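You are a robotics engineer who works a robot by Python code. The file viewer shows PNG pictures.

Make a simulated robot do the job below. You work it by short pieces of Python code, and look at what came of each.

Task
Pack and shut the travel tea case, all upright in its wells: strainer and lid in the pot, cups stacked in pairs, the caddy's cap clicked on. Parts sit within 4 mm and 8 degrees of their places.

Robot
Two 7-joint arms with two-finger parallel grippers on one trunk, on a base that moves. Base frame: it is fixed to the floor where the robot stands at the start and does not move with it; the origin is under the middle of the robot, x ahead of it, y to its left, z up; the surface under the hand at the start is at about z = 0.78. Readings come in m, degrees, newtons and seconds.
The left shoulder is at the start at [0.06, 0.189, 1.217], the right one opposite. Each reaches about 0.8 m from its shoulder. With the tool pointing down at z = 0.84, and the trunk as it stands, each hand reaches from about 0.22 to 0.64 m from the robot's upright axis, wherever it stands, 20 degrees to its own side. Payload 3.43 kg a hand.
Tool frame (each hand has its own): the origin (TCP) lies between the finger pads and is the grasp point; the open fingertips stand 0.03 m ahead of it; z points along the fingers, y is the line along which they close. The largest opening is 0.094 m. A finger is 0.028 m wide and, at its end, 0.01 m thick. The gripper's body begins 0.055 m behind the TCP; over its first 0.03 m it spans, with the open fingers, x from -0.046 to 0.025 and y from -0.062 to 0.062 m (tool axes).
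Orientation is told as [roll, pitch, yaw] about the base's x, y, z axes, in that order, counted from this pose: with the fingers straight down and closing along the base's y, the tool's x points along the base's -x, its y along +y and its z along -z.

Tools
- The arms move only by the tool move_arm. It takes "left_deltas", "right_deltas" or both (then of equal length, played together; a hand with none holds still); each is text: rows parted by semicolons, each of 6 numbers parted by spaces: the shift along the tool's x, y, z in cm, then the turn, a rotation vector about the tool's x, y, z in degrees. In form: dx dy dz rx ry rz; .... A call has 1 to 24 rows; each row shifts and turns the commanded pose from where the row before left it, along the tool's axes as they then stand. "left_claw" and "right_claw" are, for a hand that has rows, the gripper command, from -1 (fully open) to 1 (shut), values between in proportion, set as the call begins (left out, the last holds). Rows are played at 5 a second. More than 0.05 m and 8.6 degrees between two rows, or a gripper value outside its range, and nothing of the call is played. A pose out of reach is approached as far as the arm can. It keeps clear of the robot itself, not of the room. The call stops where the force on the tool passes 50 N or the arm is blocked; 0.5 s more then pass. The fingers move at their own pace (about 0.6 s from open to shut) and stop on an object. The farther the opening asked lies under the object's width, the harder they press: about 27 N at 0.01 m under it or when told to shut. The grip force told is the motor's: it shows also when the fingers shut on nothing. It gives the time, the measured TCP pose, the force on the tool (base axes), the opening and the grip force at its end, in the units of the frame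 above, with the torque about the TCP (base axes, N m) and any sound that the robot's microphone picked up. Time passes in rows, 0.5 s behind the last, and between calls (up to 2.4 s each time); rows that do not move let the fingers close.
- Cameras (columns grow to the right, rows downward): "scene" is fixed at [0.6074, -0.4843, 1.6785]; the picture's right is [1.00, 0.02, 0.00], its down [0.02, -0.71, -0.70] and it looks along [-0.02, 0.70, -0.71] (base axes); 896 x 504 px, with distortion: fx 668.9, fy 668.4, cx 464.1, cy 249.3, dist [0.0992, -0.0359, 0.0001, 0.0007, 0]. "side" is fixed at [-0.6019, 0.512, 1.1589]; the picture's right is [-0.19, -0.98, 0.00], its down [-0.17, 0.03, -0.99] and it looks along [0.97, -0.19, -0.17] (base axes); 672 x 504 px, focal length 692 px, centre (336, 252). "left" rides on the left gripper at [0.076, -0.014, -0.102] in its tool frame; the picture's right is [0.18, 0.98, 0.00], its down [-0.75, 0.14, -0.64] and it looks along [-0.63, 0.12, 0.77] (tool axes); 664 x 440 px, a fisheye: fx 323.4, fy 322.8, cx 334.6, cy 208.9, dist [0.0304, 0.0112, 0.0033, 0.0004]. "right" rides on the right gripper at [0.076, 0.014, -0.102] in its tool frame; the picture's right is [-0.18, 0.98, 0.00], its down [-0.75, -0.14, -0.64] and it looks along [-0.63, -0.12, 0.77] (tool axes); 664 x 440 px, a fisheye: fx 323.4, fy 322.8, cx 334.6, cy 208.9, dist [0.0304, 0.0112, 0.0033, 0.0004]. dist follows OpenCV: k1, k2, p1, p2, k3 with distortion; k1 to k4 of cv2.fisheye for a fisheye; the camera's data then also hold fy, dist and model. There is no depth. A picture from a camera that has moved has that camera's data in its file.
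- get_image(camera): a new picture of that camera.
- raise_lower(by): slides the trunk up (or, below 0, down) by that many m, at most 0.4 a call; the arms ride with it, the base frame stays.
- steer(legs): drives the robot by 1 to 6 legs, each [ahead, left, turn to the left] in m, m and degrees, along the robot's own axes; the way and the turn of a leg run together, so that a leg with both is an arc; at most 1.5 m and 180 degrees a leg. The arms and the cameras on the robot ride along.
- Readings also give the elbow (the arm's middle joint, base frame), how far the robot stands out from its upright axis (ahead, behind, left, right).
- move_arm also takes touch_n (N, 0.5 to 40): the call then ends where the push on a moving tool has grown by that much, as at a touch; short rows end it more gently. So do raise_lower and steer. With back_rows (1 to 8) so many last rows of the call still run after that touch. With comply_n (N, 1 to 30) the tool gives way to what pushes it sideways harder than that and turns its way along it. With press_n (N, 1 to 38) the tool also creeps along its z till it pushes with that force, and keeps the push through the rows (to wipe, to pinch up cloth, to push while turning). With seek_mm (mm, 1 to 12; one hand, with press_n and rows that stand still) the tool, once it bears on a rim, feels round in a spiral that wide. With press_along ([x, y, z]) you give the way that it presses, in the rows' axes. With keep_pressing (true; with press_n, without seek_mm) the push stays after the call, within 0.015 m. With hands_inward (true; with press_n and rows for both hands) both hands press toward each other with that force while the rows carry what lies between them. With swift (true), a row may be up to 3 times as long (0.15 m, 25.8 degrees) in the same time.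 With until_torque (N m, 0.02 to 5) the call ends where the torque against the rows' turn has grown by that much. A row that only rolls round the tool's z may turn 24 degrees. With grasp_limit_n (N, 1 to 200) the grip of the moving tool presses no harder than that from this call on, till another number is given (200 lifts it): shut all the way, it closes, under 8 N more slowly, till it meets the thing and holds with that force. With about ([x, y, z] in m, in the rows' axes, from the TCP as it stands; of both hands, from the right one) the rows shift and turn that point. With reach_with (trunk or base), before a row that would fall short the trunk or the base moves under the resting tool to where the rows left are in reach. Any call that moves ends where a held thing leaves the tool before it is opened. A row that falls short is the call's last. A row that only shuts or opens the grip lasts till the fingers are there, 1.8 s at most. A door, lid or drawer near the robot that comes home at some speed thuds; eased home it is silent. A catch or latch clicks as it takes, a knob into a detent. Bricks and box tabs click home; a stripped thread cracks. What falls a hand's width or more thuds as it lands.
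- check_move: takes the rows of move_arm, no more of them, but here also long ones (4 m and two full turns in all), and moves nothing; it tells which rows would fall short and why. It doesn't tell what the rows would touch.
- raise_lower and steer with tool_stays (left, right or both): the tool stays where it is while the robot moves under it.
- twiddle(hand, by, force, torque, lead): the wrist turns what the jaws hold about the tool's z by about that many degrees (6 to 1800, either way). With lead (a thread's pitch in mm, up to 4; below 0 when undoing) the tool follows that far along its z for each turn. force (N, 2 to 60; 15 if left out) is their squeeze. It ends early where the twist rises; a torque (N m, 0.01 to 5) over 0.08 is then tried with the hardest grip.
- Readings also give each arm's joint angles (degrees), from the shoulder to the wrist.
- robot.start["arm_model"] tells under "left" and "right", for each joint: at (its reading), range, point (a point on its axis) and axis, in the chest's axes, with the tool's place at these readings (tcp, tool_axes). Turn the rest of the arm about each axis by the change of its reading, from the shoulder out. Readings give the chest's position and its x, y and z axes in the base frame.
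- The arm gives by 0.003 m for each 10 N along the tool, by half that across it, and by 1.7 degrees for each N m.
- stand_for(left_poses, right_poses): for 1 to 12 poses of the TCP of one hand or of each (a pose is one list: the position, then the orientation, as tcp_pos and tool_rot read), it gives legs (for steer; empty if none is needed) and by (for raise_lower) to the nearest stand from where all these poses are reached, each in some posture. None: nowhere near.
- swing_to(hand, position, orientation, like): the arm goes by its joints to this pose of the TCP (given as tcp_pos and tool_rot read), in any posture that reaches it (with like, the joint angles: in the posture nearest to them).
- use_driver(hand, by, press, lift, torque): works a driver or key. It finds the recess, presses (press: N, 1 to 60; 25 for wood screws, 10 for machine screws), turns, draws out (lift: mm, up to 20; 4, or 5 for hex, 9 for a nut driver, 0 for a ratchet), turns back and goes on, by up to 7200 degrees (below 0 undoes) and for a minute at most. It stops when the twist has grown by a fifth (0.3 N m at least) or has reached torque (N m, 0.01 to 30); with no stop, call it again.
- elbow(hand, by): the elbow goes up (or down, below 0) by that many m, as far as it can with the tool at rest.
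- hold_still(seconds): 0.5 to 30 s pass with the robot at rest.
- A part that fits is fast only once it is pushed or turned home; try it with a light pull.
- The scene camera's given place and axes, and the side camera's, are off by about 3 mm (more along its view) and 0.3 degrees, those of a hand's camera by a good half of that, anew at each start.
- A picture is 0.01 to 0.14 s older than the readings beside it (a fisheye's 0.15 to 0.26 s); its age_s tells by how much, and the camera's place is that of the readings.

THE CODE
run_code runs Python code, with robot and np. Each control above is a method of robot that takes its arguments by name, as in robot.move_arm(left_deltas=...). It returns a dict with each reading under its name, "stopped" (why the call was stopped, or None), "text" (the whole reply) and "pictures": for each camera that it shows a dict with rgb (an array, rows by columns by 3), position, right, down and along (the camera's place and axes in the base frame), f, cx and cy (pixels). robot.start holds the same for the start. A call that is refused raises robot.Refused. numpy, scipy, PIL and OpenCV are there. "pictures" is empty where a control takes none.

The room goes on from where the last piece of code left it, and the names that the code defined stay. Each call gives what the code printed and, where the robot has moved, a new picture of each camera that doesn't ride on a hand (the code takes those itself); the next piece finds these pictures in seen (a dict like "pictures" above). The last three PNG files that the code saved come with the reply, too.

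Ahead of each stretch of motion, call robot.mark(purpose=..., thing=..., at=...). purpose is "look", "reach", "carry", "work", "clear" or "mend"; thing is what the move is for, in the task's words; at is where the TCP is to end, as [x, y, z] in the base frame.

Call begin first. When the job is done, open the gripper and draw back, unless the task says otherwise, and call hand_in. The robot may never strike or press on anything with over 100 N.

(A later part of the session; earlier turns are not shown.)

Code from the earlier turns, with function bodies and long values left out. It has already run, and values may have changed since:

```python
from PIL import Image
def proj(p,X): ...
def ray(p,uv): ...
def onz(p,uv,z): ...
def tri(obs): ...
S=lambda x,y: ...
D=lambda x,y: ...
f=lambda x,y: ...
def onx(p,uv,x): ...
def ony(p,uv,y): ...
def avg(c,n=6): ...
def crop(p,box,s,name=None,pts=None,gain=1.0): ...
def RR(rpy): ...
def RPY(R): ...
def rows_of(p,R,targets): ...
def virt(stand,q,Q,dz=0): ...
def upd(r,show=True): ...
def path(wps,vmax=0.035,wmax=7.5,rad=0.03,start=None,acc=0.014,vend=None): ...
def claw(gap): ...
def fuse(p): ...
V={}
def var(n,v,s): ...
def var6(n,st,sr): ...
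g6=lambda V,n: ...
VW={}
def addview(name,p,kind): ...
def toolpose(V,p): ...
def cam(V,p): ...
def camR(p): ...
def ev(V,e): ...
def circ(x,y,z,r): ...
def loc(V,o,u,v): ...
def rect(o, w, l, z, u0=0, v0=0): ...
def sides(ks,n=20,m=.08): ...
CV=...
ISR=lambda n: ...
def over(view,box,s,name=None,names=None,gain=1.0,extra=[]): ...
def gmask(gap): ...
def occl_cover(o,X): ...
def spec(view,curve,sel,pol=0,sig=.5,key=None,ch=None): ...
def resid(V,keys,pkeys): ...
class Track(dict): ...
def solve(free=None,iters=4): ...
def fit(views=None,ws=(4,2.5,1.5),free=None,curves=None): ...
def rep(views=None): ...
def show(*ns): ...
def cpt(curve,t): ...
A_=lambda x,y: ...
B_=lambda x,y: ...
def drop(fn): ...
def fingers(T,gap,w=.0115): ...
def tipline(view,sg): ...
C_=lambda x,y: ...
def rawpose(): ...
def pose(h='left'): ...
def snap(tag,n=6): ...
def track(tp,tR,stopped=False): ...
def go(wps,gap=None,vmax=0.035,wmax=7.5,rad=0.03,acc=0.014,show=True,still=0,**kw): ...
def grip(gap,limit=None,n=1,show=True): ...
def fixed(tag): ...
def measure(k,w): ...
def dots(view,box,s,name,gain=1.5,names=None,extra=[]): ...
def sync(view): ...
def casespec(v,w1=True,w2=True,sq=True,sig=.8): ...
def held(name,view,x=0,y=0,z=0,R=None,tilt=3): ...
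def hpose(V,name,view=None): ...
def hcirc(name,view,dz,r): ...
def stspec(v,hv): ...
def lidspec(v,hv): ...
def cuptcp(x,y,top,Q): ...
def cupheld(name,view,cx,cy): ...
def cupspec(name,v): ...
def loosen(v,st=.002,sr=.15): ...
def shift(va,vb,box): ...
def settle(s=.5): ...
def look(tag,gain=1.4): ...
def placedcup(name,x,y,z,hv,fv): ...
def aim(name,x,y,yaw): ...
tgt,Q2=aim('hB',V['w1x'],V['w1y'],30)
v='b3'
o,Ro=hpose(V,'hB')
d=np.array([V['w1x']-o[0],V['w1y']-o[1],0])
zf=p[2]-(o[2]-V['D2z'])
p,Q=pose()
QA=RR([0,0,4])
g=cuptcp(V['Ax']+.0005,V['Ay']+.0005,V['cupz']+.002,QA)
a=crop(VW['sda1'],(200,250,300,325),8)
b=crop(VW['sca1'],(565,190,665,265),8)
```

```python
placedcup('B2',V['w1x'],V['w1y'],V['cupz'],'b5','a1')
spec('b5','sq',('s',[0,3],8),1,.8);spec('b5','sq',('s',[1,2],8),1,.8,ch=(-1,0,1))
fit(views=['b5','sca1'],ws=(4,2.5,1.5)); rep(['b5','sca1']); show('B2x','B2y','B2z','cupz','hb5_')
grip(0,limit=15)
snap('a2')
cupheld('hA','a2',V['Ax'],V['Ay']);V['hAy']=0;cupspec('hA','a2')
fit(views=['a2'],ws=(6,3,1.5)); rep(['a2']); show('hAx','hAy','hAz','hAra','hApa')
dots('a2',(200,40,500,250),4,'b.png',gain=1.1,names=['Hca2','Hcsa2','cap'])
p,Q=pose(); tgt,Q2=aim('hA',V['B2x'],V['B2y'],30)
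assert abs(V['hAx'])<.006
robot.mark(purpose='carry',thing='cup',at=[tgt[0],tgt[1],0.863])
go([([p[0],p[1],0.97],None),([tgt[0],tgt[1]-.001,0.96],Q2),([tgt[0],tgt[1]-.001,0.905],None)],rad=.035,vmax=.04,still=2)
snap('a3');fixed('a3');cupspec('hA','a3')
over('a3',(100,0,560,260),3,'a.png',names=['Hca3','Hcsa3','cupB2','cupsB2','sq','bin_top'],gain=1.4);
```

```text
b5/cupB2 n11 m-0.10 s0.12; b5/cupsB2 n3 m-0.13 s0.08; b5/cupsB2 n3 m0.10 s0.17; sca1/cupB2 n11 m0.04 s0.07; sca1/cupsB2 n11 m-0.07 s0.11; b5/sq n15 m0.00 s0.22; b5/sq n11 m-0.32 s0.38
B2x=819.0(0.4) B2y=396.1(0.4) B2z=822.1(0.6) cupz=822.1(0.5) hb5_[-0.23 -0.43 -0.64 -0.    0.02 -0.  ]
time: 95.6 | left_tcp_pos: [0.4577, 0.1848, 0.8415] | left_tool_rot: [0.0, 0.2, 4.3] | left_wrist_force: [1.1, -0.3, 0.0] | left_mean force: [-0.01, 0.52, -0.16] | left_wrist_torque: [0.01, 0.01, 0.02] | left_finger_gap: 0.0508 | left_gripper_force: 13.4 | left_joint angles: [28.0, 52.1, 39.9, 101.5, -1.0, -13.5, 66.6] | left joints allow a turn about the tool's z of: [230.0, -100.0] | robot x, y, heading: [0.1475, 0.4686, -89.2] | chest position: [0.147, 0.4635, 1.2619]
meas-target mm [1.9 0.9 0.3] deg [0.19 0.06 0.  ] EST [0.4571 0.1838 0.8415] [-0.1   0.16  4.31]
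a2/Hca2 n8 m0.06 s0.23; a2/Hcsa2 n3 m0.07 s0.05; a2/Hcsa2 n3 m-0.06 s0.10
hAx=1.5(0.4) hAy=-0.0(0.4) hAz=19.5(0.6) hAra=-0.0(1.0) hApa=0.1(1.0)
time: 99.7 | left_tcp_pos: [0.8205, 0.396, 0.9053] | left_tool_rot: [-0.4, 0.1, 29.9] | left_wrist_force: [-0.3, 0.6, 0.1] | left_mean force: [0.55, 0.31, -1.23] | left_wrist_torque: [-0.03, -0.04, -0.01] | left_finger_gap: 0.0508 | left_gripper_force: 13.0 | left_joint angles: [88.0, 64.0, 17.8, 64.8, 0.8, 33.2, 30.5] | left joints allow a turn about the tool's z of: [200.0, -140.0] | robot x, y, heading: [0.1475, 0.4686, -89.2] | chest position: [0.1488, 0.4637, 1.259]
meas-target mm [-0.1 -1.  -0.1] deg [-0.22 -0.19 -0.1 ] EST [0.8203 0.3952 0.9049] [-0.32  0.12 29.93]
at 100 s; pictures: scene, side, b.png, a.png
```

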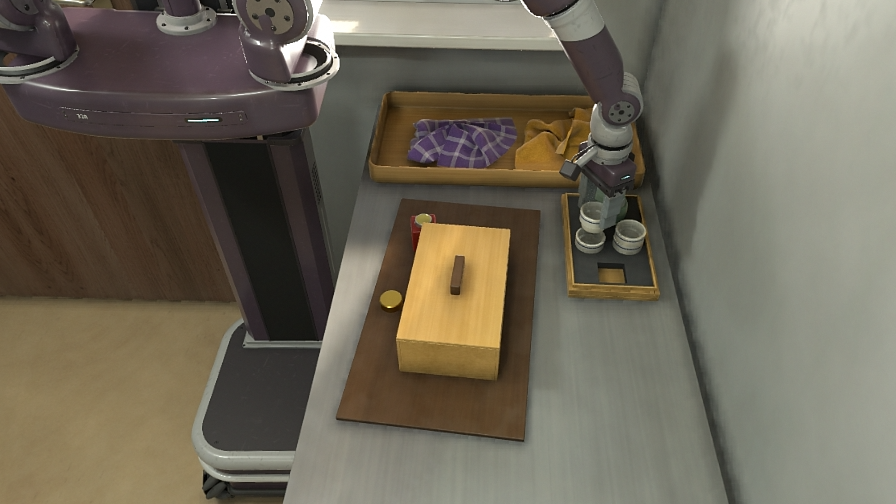

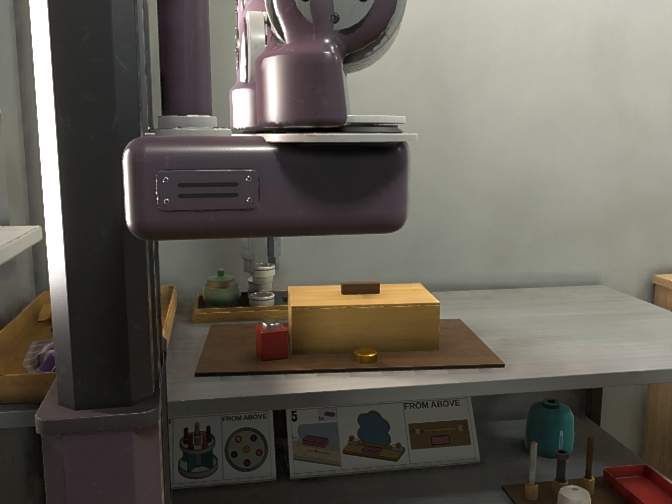

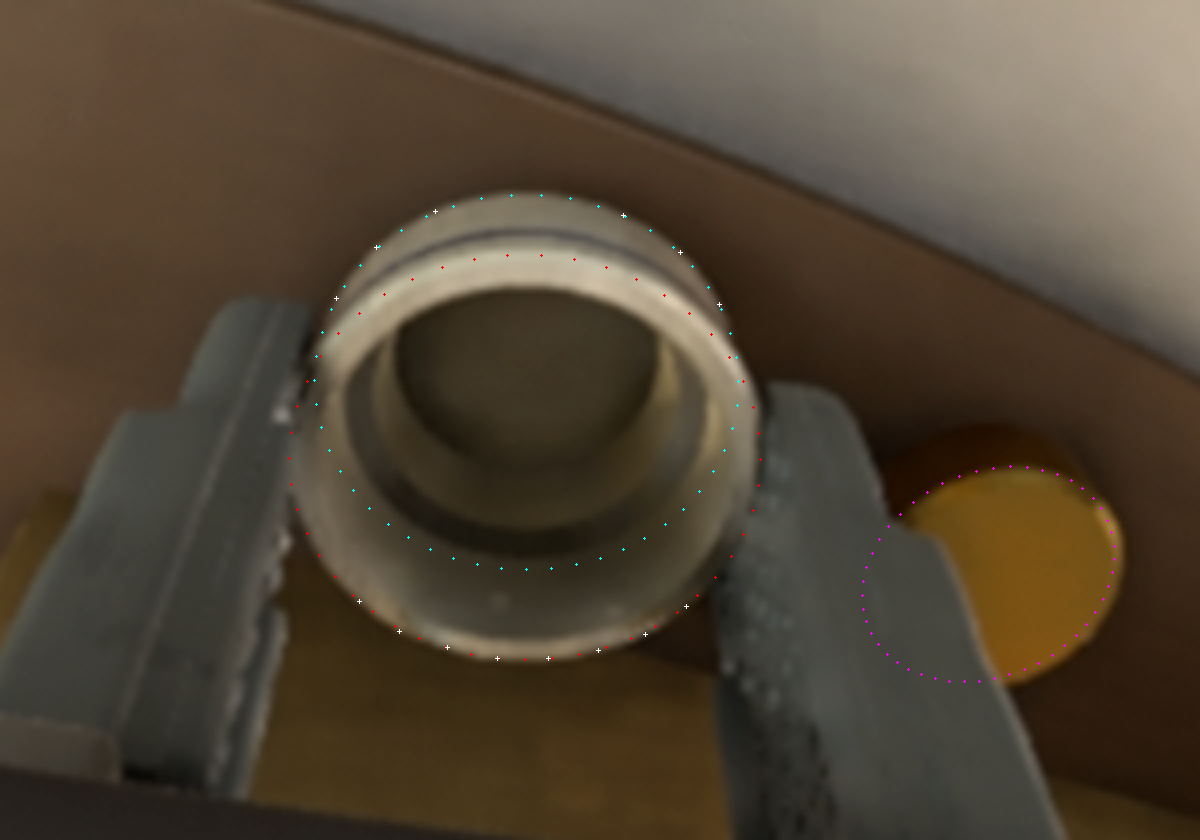

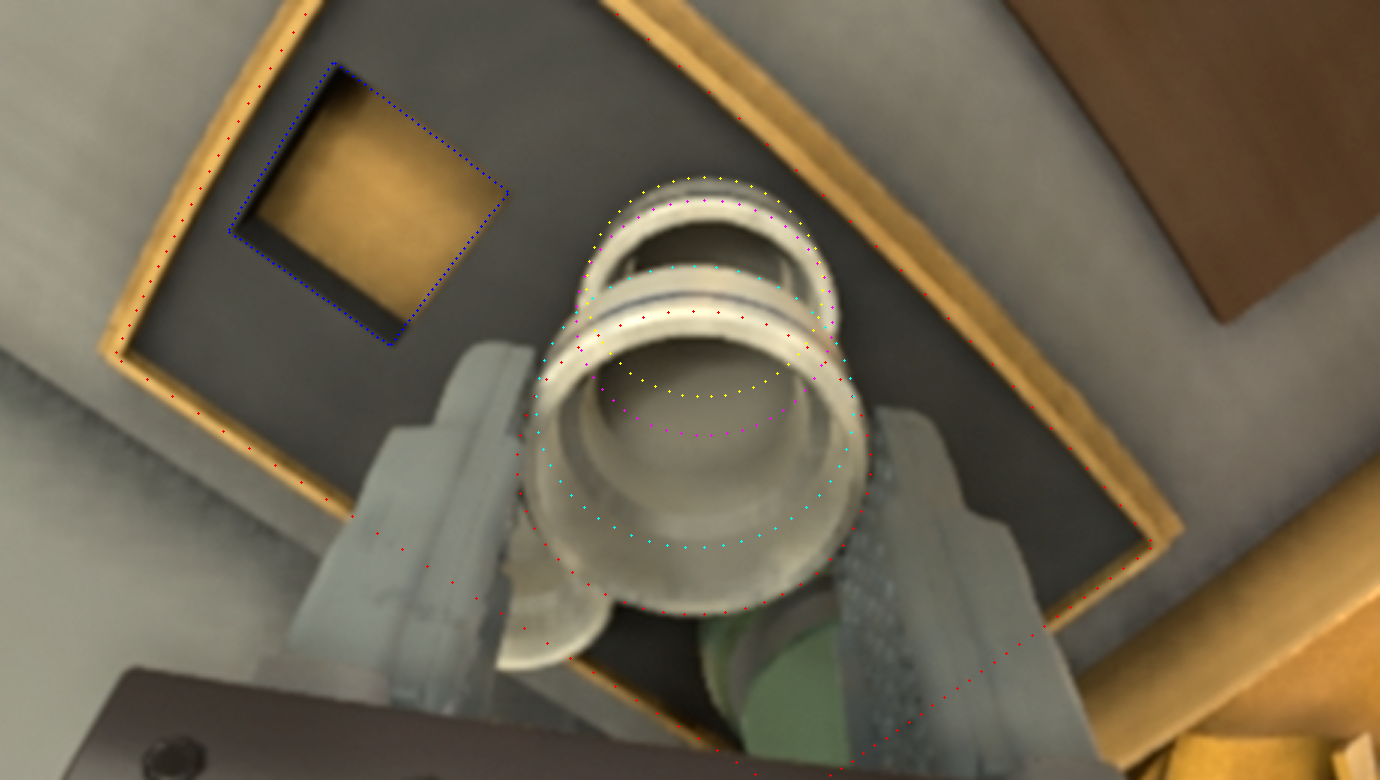

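```python
v='a3';loosen(v,.001,.1)
spec(v,'cupsB2',('near',60),-1,.8);spec(v,'sq',('s',[0,3],8),1,.8);spec(v,'sq',('s',[1,2],8),1,1,ch=(-1,0,1))
spec('sca3','Hca3',('t',2.6,3.5,6),-1,1)
fit(views=[v,'sca3'],ws=(3,2,1.5)); rep([v,'sca3']); show('ha3_','hAx','hAy','hAz','hAra','hApa','B2x','B2y')
sync(v); o,Ro=hpose(V,'hA'); p,Q=pose(); print(o,Ro[:,2],p)
d=np.array([V['B2x']-o[0],V['B2y']-o[1],0]); zf=p[2]-(o[2]-.0205-V['B2z']); print('d',d,'expected',zf)
assert np.abs(d).max()<.004
r=go([(p+d+[0,0,-.015],None),([*(p+d)[:2],zf-.003],None)],vmax=.005,acc=.002,touch_n=3)
snap('a4');fixed('a4');look('a4')
```

```text
a3/Hca3 n7 m0.11 s0.18; a3/Hcsa3 n3 m0.08 s0.31; a3/Hcsa3 n2 m0.01 s0.11; a3/cupsB2 n9 m-0.02 s0.43; a3/sq n16 m0.02 s0.11; a3/sq n16 m0.05 s0.22; sca3/Hca3 n6 m-0.45 s0.36
ha3_[-0.1  -0.68  0.29 -0.02 -0.02  0.01] hAx=1.6(0.4) hAy=0.0(0.3) hAz=19.7(0.5) hAra=0.1(1.0) hApa=-0.5(0.9) B2x=819.0(0.3) B2y=396.1(0.3)
[0.8188 0.3936 0.8855] [-0.011   0.0008  0.9999] [0.8202 0.3945 0.9052]
d [0.0002 0.0026 0.    ] expected 0.8623004240191828
time: 102.7 | left_tcp_pos: [0.8202, 0.3974, 0.8619] | left_tool_rot: [-0.3, 0.0, 30.0] | left_wrist_force: [-0.4, -0.2, 0.3] | left_wrist_torque: [-0.01, -0.01, 0.0] | left_finger_gap: 0.0508 | left_gripper_force: 13.3 | left_joint angles: [88.3, 71.5, 17.2, 59.3, 0.7, 31.8, 30.2] | left joints allow a turn about the tool's z of: [200.0, -140.0] | robot x, y, heading: [0.1475, 0.4686, -89.2] | chest position: [0.1487, 0.4638, 1.259] | stopped in row 12 (left hand): the force on the tool changed by as much as was asked; the commanded pose now lies on the row's line, as far along as the tool got
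STOPPED stopped in row 12 (left hand): the force on the tool changed by as much as was asked; the commanded pose now lies on the row's line, as far along as the tool got
meas-target mm [-0.6  0.2  2.6] deg [ 0.06 -0.02  0.03] EST [0.82   0.3972 0.8619] [-0.31  0.08 29.96]
at 103 s; pictures: scene, side, b.png, a.png
```

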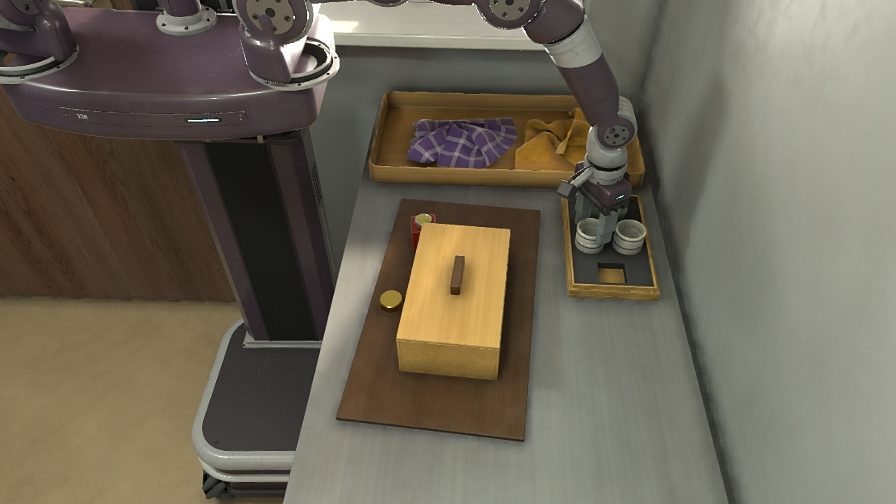

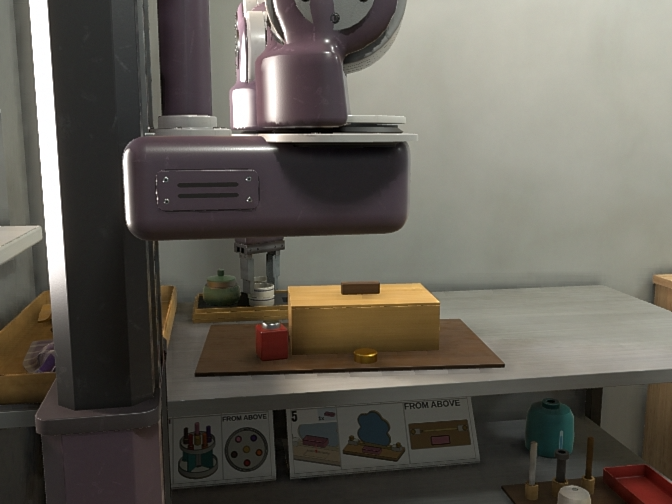

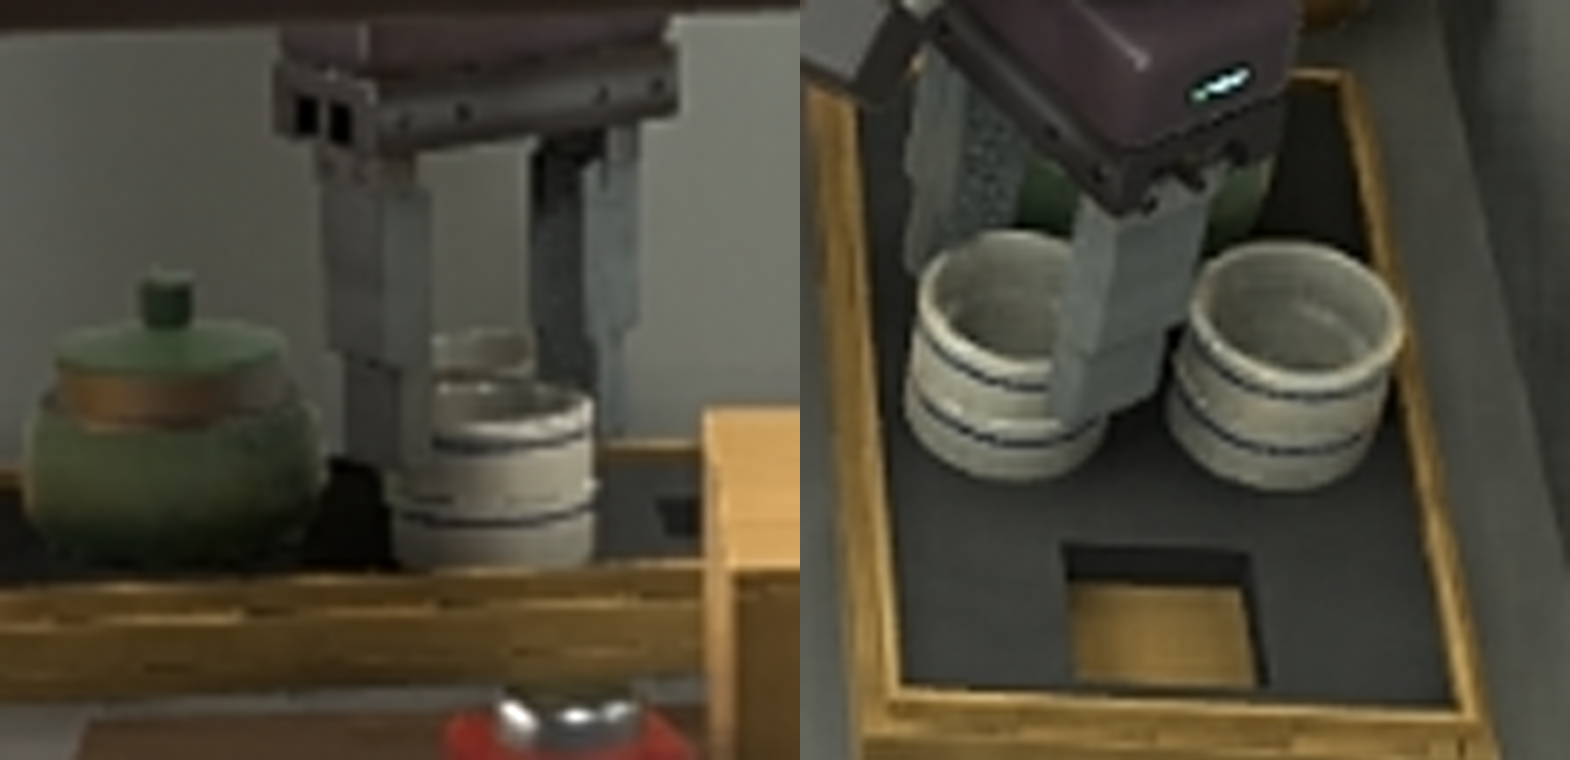

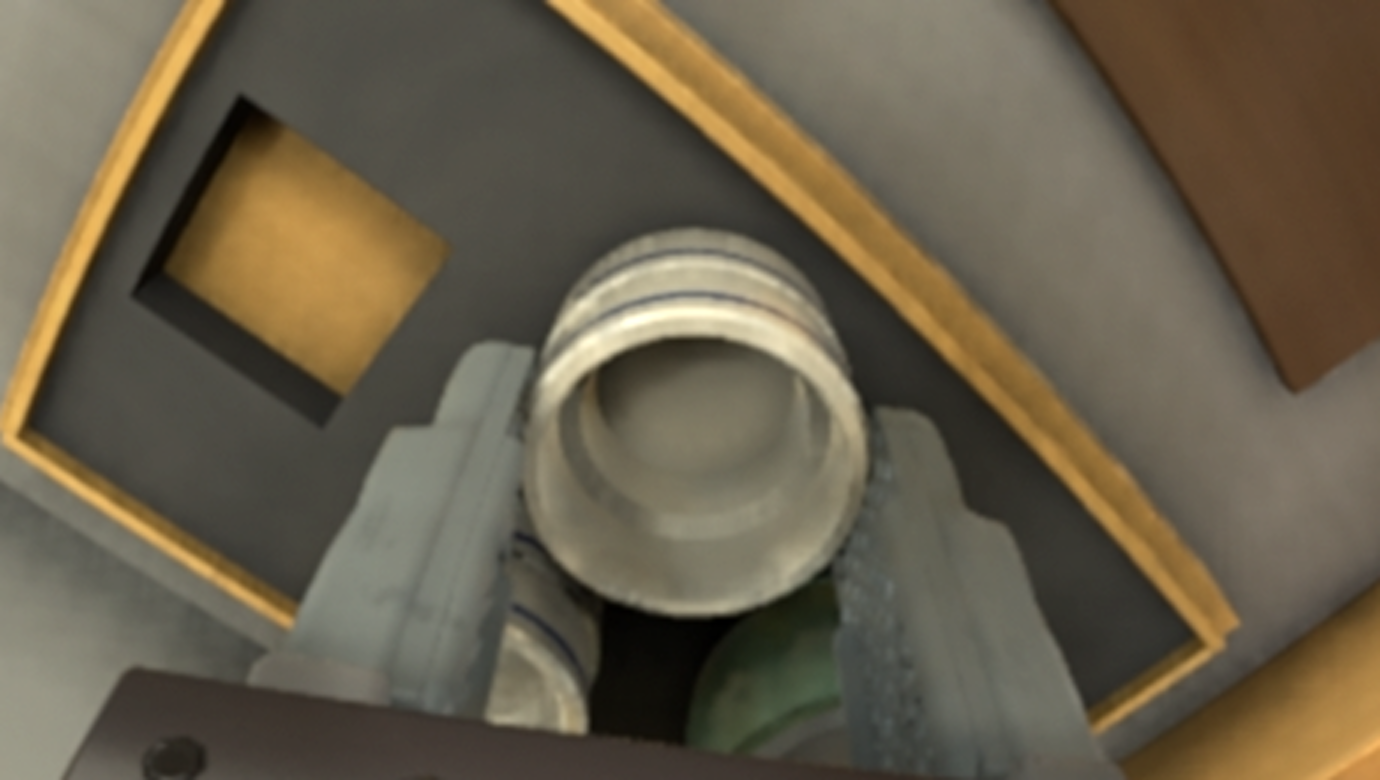

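```python
p,Q=pose()
robot.mark(purpose='clear',thing='cup',at=[p[0],p[1],0.92])
grip(0.068)
snap('a5')
show('cdx','cdy','cda','cdw','cdz','nkz')
QK=RR([0,0,90+np.degrees(V['cda'])]); g=np.array([V['cdx'],V['cdy'],0.846])
robot.mark(purpose='reach',thing='caddy',at=list(g))
go([([p[0],p[1],0.928],None),([g[0],g[1],0.93],QK),(g,None)],rad=.03,vmax=.036,still=2)
snap('k1');fixed('k1')
over('k1',(100,0,560,260),3,'a.png',gain=1.2,names=['Rcad','neck','cover'])
a=crop(VW['sdk1'],(200,270,320,370),7);b=crop(VW['sck1'],(565,175,665,275),7);Image.fromarray(np.hstack([a,b])).save('b.png')
```

```text
time: 103.2 | left_tcp_pos: [0.8209, 0.3961, 0.8618] | left_tool_rot: [-0.2, 0.0, 30.0] | left_wrist_force: [0.7, 0.3, 0.9] | left_mean force: [-0.29, 0.18, 0.12] | left_wrist_torque: [-0.01, -0.01, -0.02] | left_finger_gap: 0.0679 | left_gripper_force: 0.1 | left_joint angles: [88.2, 71.6, 17.2, 59.3, 0.6, 31.9, 30.5] | left joints allow a turn about the tool's z of: [200.0, -140.0] | robot x, y, heading: [0.1475, 0.4686, -89.2] | chest position: [0.1488, 0.4637, 1.259]
meas-target mm [ 0.5 -1.5 -0.4] deg [0.13 0.   0.01] EST [0.8202 0.3964 0.8617] [-0.26  0.05 29.96]
cdx=514.6(0.3) cdy=405.7(0.3) cda=8.1(0.4) cdw=23.0(0.2) cdz=835.6(0.7) nkz=846.9(0.7)
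time: 106.9 | left_tcp_pos: [0.5136, 0.4076, 0.8479] | left_tool_rot: [0.2, -0.3, 97.9] | left_wrist_force: [0.4, -0.1, 0.9] | left_mean force: [0.0, 0.3, -0.77] | left_wrist_torque: [-0.01, 0.0, -0.02] | left_finger_gap: 0.0679 | left_gripper_force: 0.1 | left_joint angles: [89.0, 40.4, 61.1, 101.5, 0.5, -22.7, 97.7] | left joints allow a turn about the tool's z of: [270.0, -70.0] | robot x, y, heading: [0.1475, 0.4686, -89.2] | chest position: [0.1466, 0.4641, 1.2616]
meas-target mm [-0.8  1.2  1.7] deg [ 0.22  0.25 -0.27] EST [0.514  0.4065 0.8471] [ 0.15 -0.17 97.96]
at 107 s; pictures: scene, side, a.png, b.png
```

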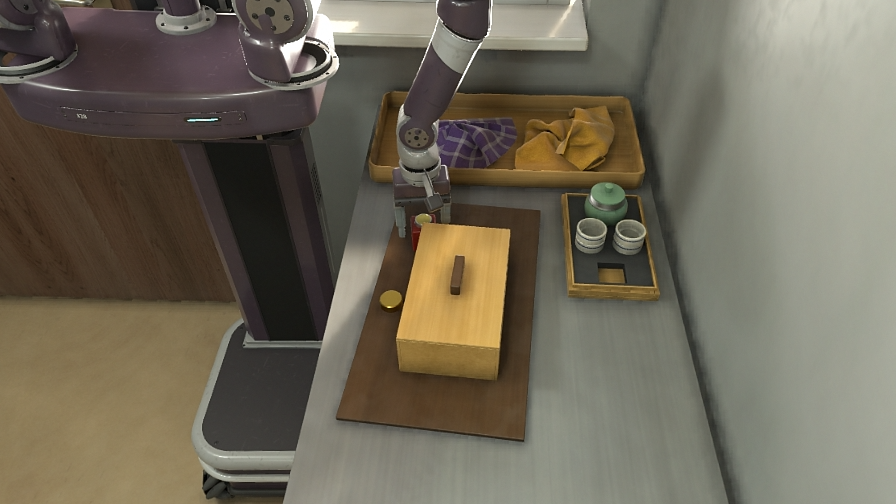

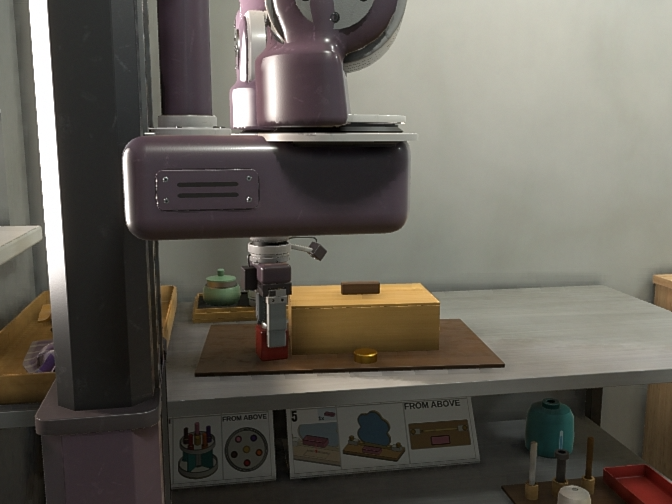

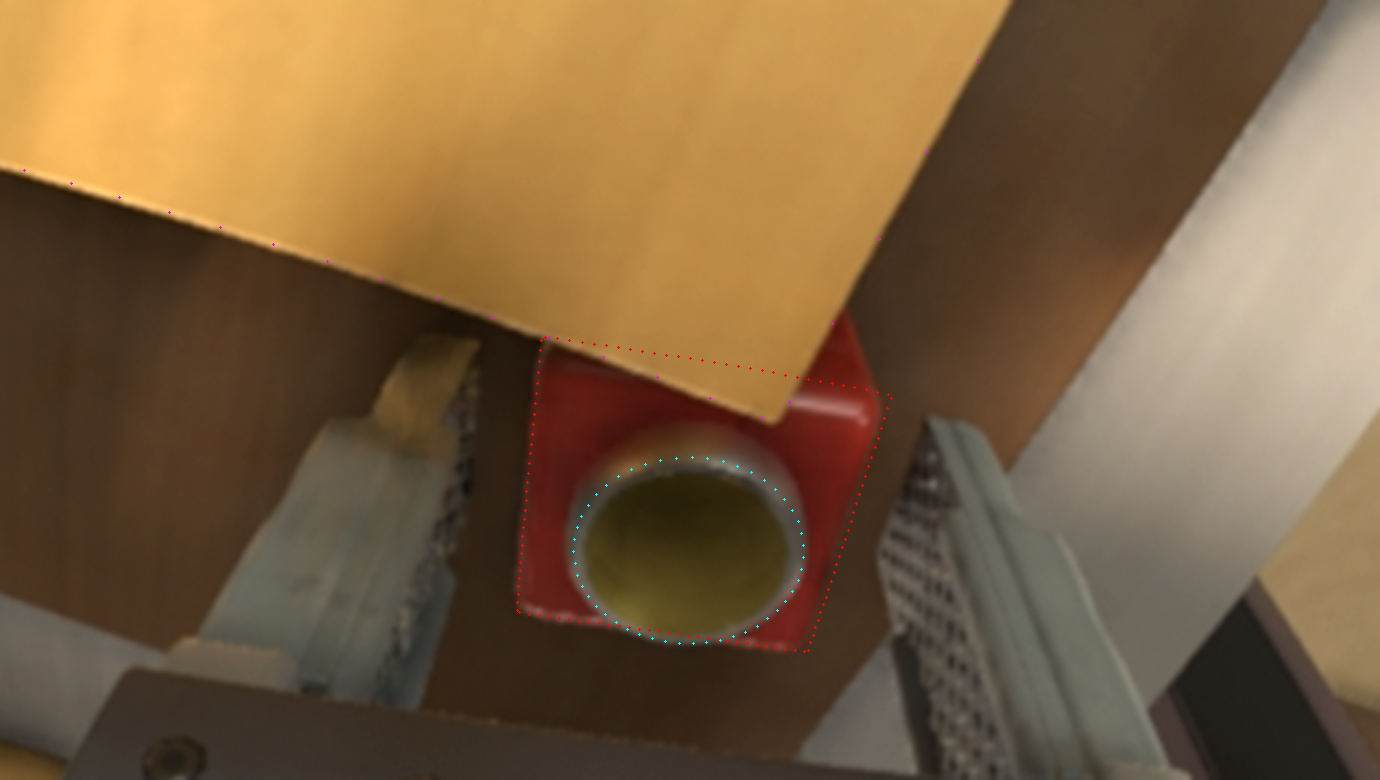

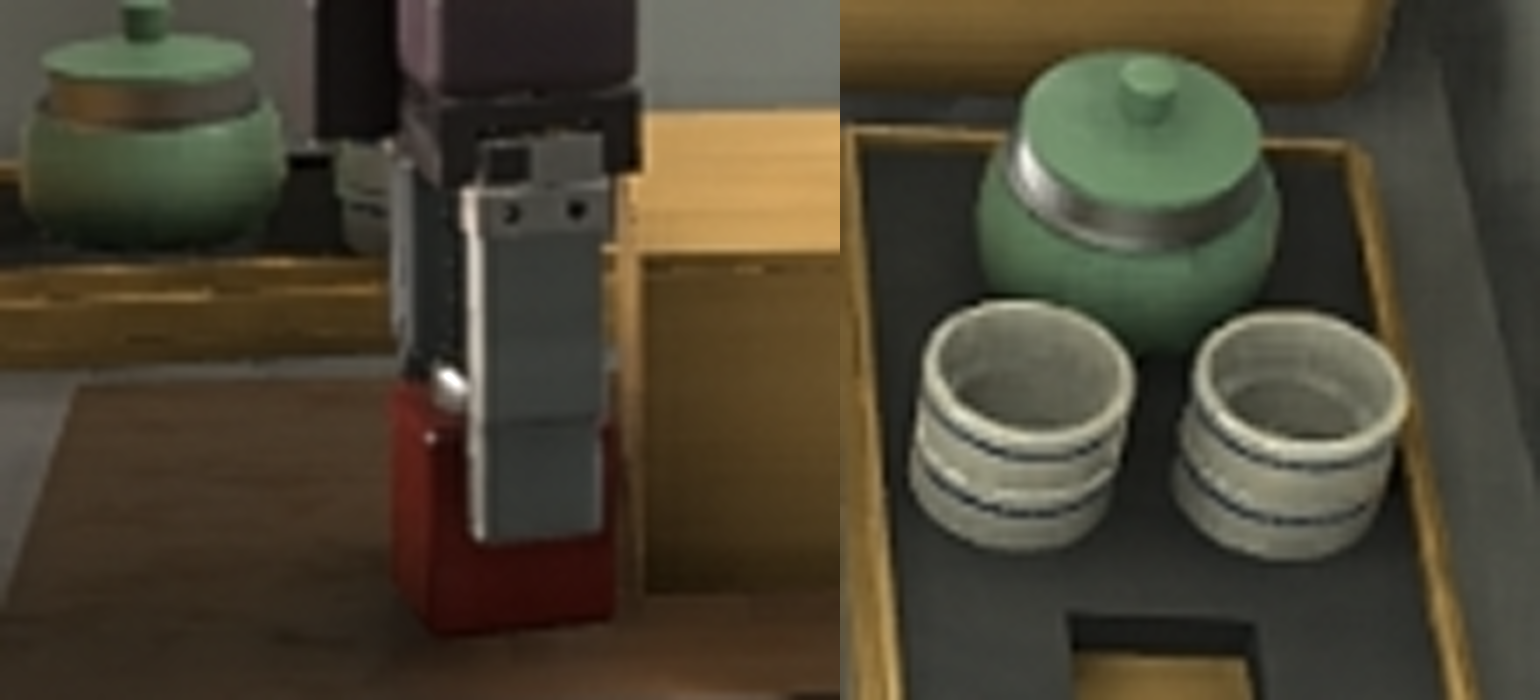

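```python
var('nki',.0135,.002)
CV['necki']=circ('cdx','cdy','nkz','nki')
blu=(-.5,-.5,1)
spec('k1','necki',('far',174),1,.8,ch=(0,0,1));spec('t1','necki',('far',174),1,.8,ch=(0,0,1));spec('k1','cover',('t',1.4,1.95,10),-1,1.5);spec('k1','cover',('t',2.02,2.1,6),-1,1.5)
fit(views=['k1','t1'],ws=(3,2,1.5)); rep(['k1','t1']); show('hk1_','m_','cdx','cdy','nkz','nki','nkr'); sync('k1')
grip(0,limit=15)
snap('k2')
p,Q=pose(); o=Q.T@(np.array([V['cdx'],V['cdy'],V['nkz']])-p); held('hK','k2',o[0],0,o[2],tilt=.7); var('hKz',o[2],.001)
def neckspec(v):
    CV['Hn'+v]=hcirc('hK',v,0,'nki'); spec(v,'Hn'+v,('far',174),1,.8,ch=(0,0,1))
neckspec('k2');fit(views=['k2'],ws=(4,2,1.5)); rep(['k2']); show('hKx','hKy','hKz','hKra','hKpa')
dots('k2',(200,40,500,250),4,'b.png',gain=1.2)
sx,sy=loc(V,'b',V['squ'],V['sqv']); print('well',sx,sy,np.degrees(V['ba']))
tgt,Q2=aim('hK',sx,sy,90+np.degrees(V['ba']))
robot.mark(purpose='carry',thing='caddy',at=[tgt[0],tgt[1],p[2]])
go([([p[0],p[1],0.957],None),([tgt[0]-.001,tgt[1],0.948],Q2),([tgt[0]-.001,tgt[1],0.90],None)],rad=.04,vmax=.038,still=2)
snap('k3');fixed('k3');neckspec('k3')
over('k3',(60,0,620,260),2.8,'a.png',names=['Hnk3','sq','bin_top'],gain=1.4);
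```

```text
t1/stf n15 m0.01 s0.25; t1/sto n7 m0.01 s0.10; t1/neck n16 m-0.09 s0.24; t1/Rcad n8 m0.31 s0.10; k1/necki n26 m-0.20 s0.23; t1/necki n29 m0.30 s0.31; k1/cover n10 m-0.07 s0.25; k1/cover n6 m-0.20 s0.15
hk1_[-0.28 -0.03 -0.61  0.    0.01  0.  ] m_[-0.91  1.82 -1.17 -0.19 -0.08 -0.02] cdx=514.6(0.2) cdy=405.7(0.2) nkz=846.9(0.5) nki=13.3(0.1) nkr=15.2(0.1)
time: 108.3 | left_tcp_pos: [0.5134, 0.4078, 0.8482] | left_tool_rot: [0.1, -0.1, 98.1] | left_wrist_force: [-0.7, -0.9, 2.4] | left_mean force: [-0.16, -0.13, 0.68] | left_wrist_torque: [-0.01, 0.02, 0.01] | left_finger_gap: 0.0456 | left_gripper_force: 13.1 | left_joint angles: [89.3, 40.4, 61.2, 101.5, -0.1, -23.0, 98.2] | left joints allow a turn about the tool's z of: [270.0, -70.0] | robot x, y, heading: [0.1475, 0.4686, -89.2] | chest position: [0.1463, 0.4639, 1.2617]
meas-target mm [-0.2  0.1  1.8] deg [-0.11 -0.08  0.14] EST [0.5137 0.4065 0.8472] [ 0.13 -0.12 98.02]
k2/Hnk2 n26 m-0.06 s0.13
hKx=1.2(0.5) hKy=-0.0(0.2) hKz=-0.2(0.7) hKra=0.1(0.6) hKpa=-0.0(0.6)
well 0.8513342464220977 0.32463490178942567 -1.6901253441067974
time: 112.0 | left_tcp_pos: [0.8524, 0.3271, 0.9004] | left_tool_rot: [0.0, -0.2, 88.6] | left_wrist_force: [0.0, 0.0, -0.3] | left_mean force: [0.12, 0.29, -0.72] | left_wrist_torque: [0.02, 0.0, 0.04] | left_finger_gap: 0.0456 | left_gripper_force: 13.5 | left_joint angles: [80.4, 74.7, 9.8, 53.7, -0.2, 41.8, 97.6] | left joints allow a turn about the tool's z of: [270.0, -70.0] | robot x, y, heading: [0.1475, 0.4686, -89.2] | chest position: [0.1482, 0.4647, 1.2626]
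meas-target mm [ 1.9  1.1 -0.3] deg [ 0.11 -0.14  0.25] EST [0.8516 0.3266 0.8998] [ 0.03 -0.2  88.48]
at 112 s; pictures: scene, side, b.png, a.png
```

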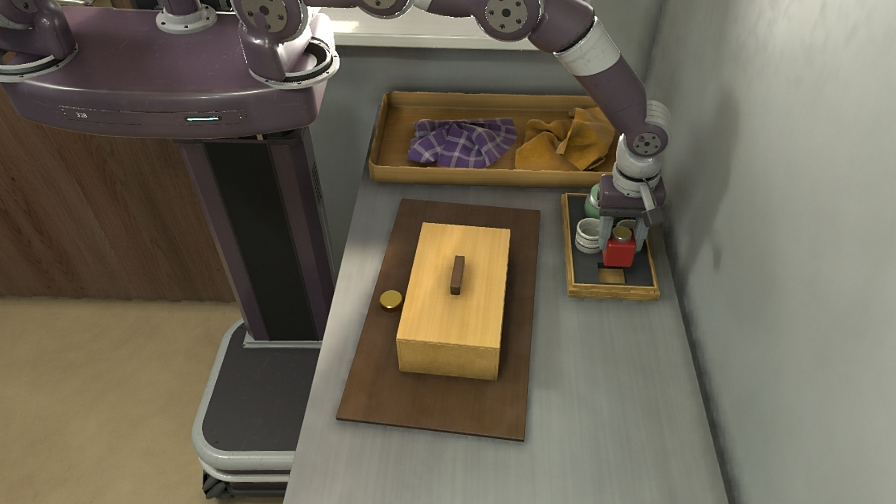

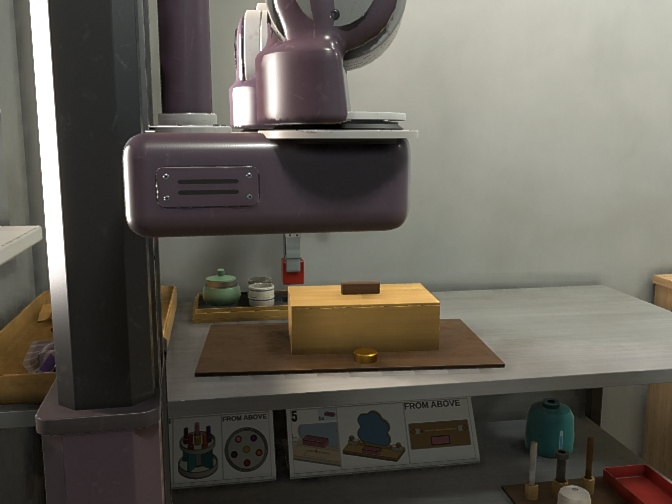

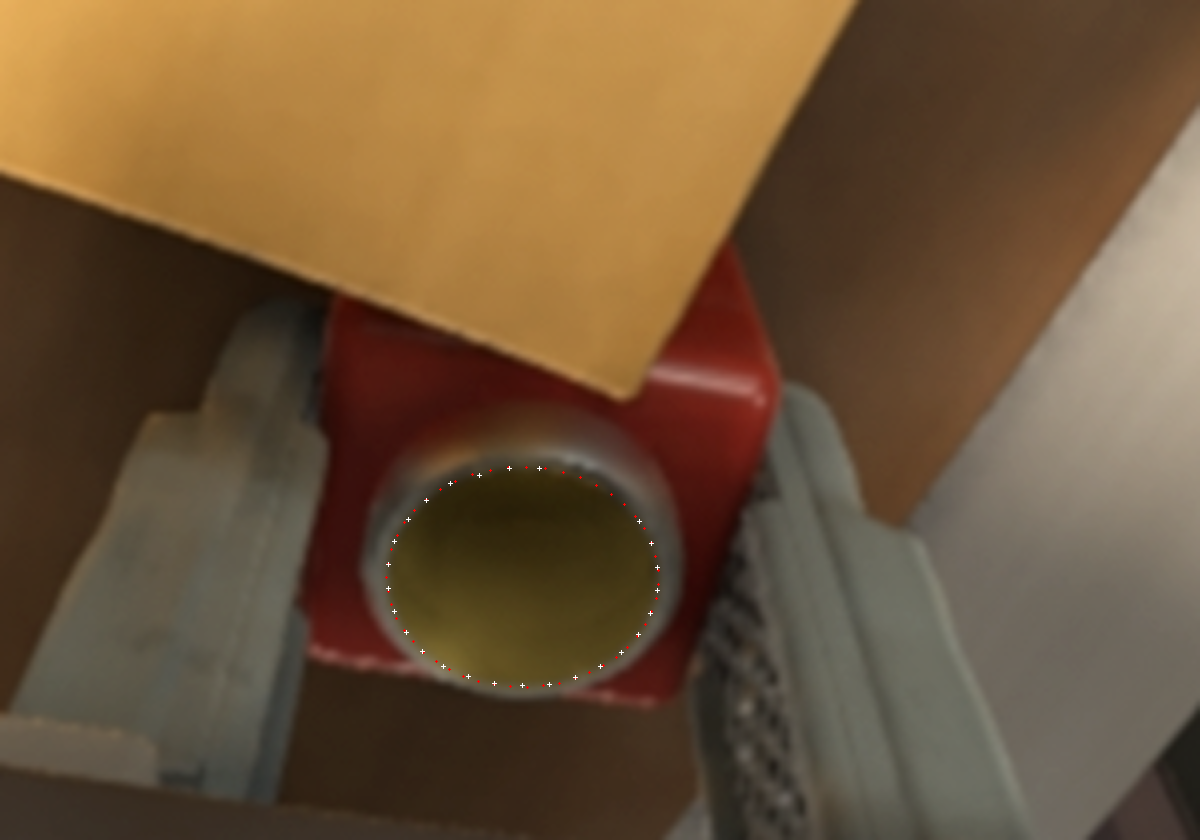

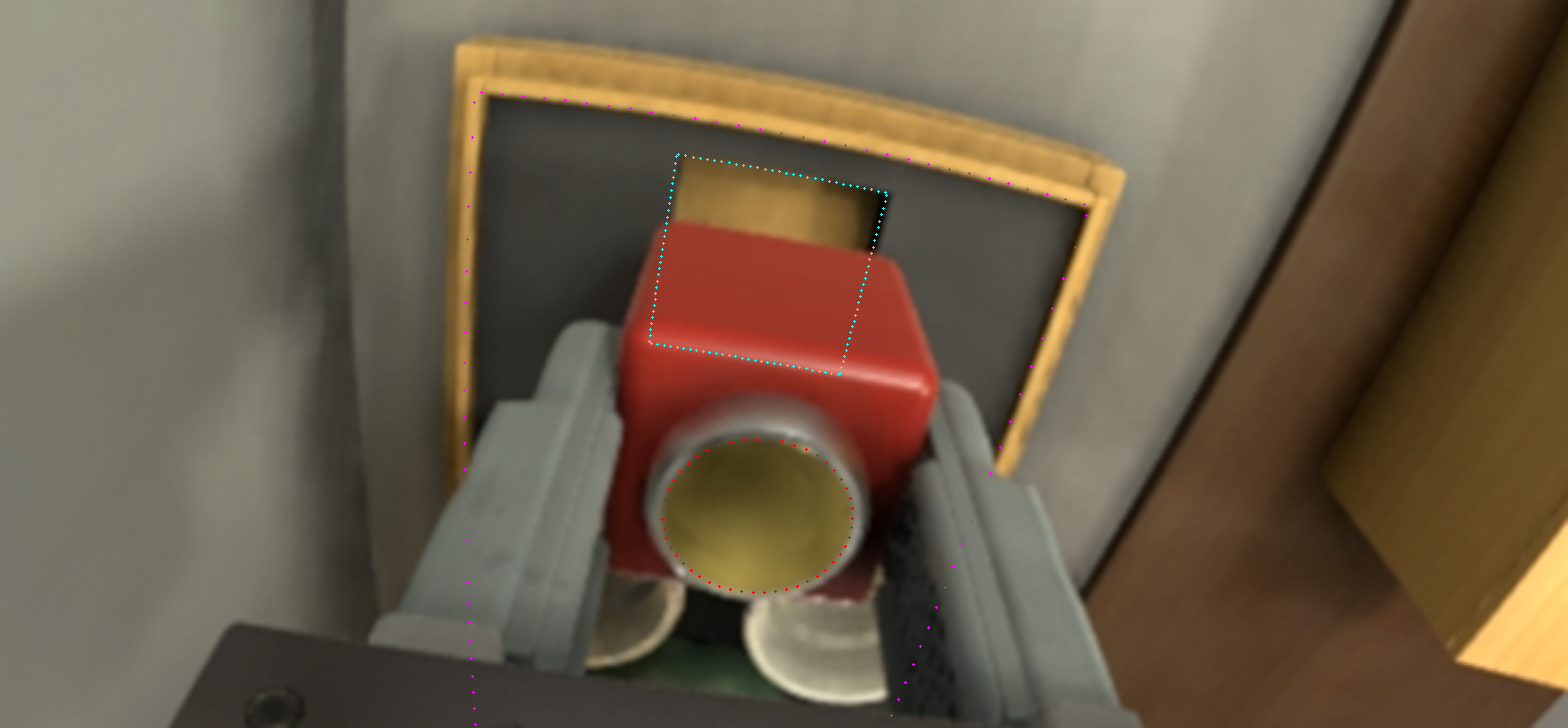

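```python
def hrect(name,view,w,l,dz,yaw0):
    def f(V,t):
        k=np.floor(t).astype(int)%4; a=2*(t-np.floor(t))-1
        u=np.choose(k,[1+0*a,-a,-1+0*a,a])*ev(V,w); vv=np.choose(k,[a,1+0*a,-a,-1+0*a])*ev(V,l)
        o,R=hpose(V,name,view); c,s=np.cos(yaw0),np.sin(yaw0)
        return o+np.c_[c*u-s*vv,s*u+c*vv,ev(V,dz)+0*t]@R.T
    return f
v='k3';loosen(v,.001,.1)
y0=np.radians(RPY(VW['k2']['T'][1])[2]-90); var('hKya',0,np.radians(.3)); var('kbz',-.0615,.001);var('kbw',.0228,.0003)
CV['HKb']=hrect('hK',v,'kbw','kbw','kbz',y0)
_ISR=ISR; ISR=lambda n:n in('cover','mat','sq','sqb','bin_top','bin_foam','HKb') or n.startswith(('R','HR'))
spec(v,'HKb',('t',3.15,3.85,10),1,.8,ch=(-.3,1,0));spec('sck3','HKb',('t',3.15,3.85,10),1,.6,ch=(-.5,1,0))
spec(v,'sq',('t',3.35,3.9,10),-1,.6);spec(v,'sq',('t',.06,.22,6),-1,.6);spec(v,'sq',('t',2.78,2.95,6),1,.6)
spec('sck3','Hnk3',('far',174),1,.8,ch=(0,0,1))
fit(views=[v,'sck3'],ws=(3,2,1.5)); rep([v,'sck3']); show('hk3_','hKx','hKy','hKz','hKra','hKpa','hKya','kbz','kbw','sqw','sql','ba')
sync(v); o,Ro=hpose(V,'hK'); p,Q=pose(); ob=o+Ro[:,2]*-.06; sx,sy=loc(V,'b',V['squ'],V['sqv']); print(o,ob,(sx,sy),'yaw',np.degrees(np.arctan2(Ro[1,0],Ro[0,0])+y0))
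dots(v,(220,20,440,230),5,'a.png',gain=1.3)
a=over('sdk3',(260,235,330,295),12,names=['HKb','sq']);b=dots('sck3',(585,222,655,290),12,None,names=['HKb','sq','Hnk3'],gain=1.2);Image.fromarray(np.hstack([a,b[:720]])).save('b.png')
```

```text
k3/Hnk3 n27 m-0.09 s0.26; k3/HKb n1 m0.50 s0.00; sck3/HKb n10 m-0.39 s0.48; k3/sq n9 m-0.01 s0.14; k3/sq n6 m0.68 s0.29; k3/sq n6 m0.33 s0.05; sck3/Hnk3 n29 m0.25 s0.32
hk3_[ 0.93  0.09 -0.51  0.01 -0.08  0.02] hKx=0.8(0.4) hKy=0.0(0.2) hKz=0.3(0.6) hKra=0.0(0.5) hKpa=-0.1(0.4) hKya=-0.0(0.3) kbz=-63.1(0.6) kbw=22.9(0.3) sqw=23.7(0.1) sql=23.7(0.1) ba=-1.7(0.1)
[0.8525 0.3258 0.899 ] [0.8527 0.326  0.839 ] (np.float64(0.8511884484925272), np.float64(0.3245992588313507)) yaw -1.4627172084428852
at 112 s; pictures: a.png, b.png
```

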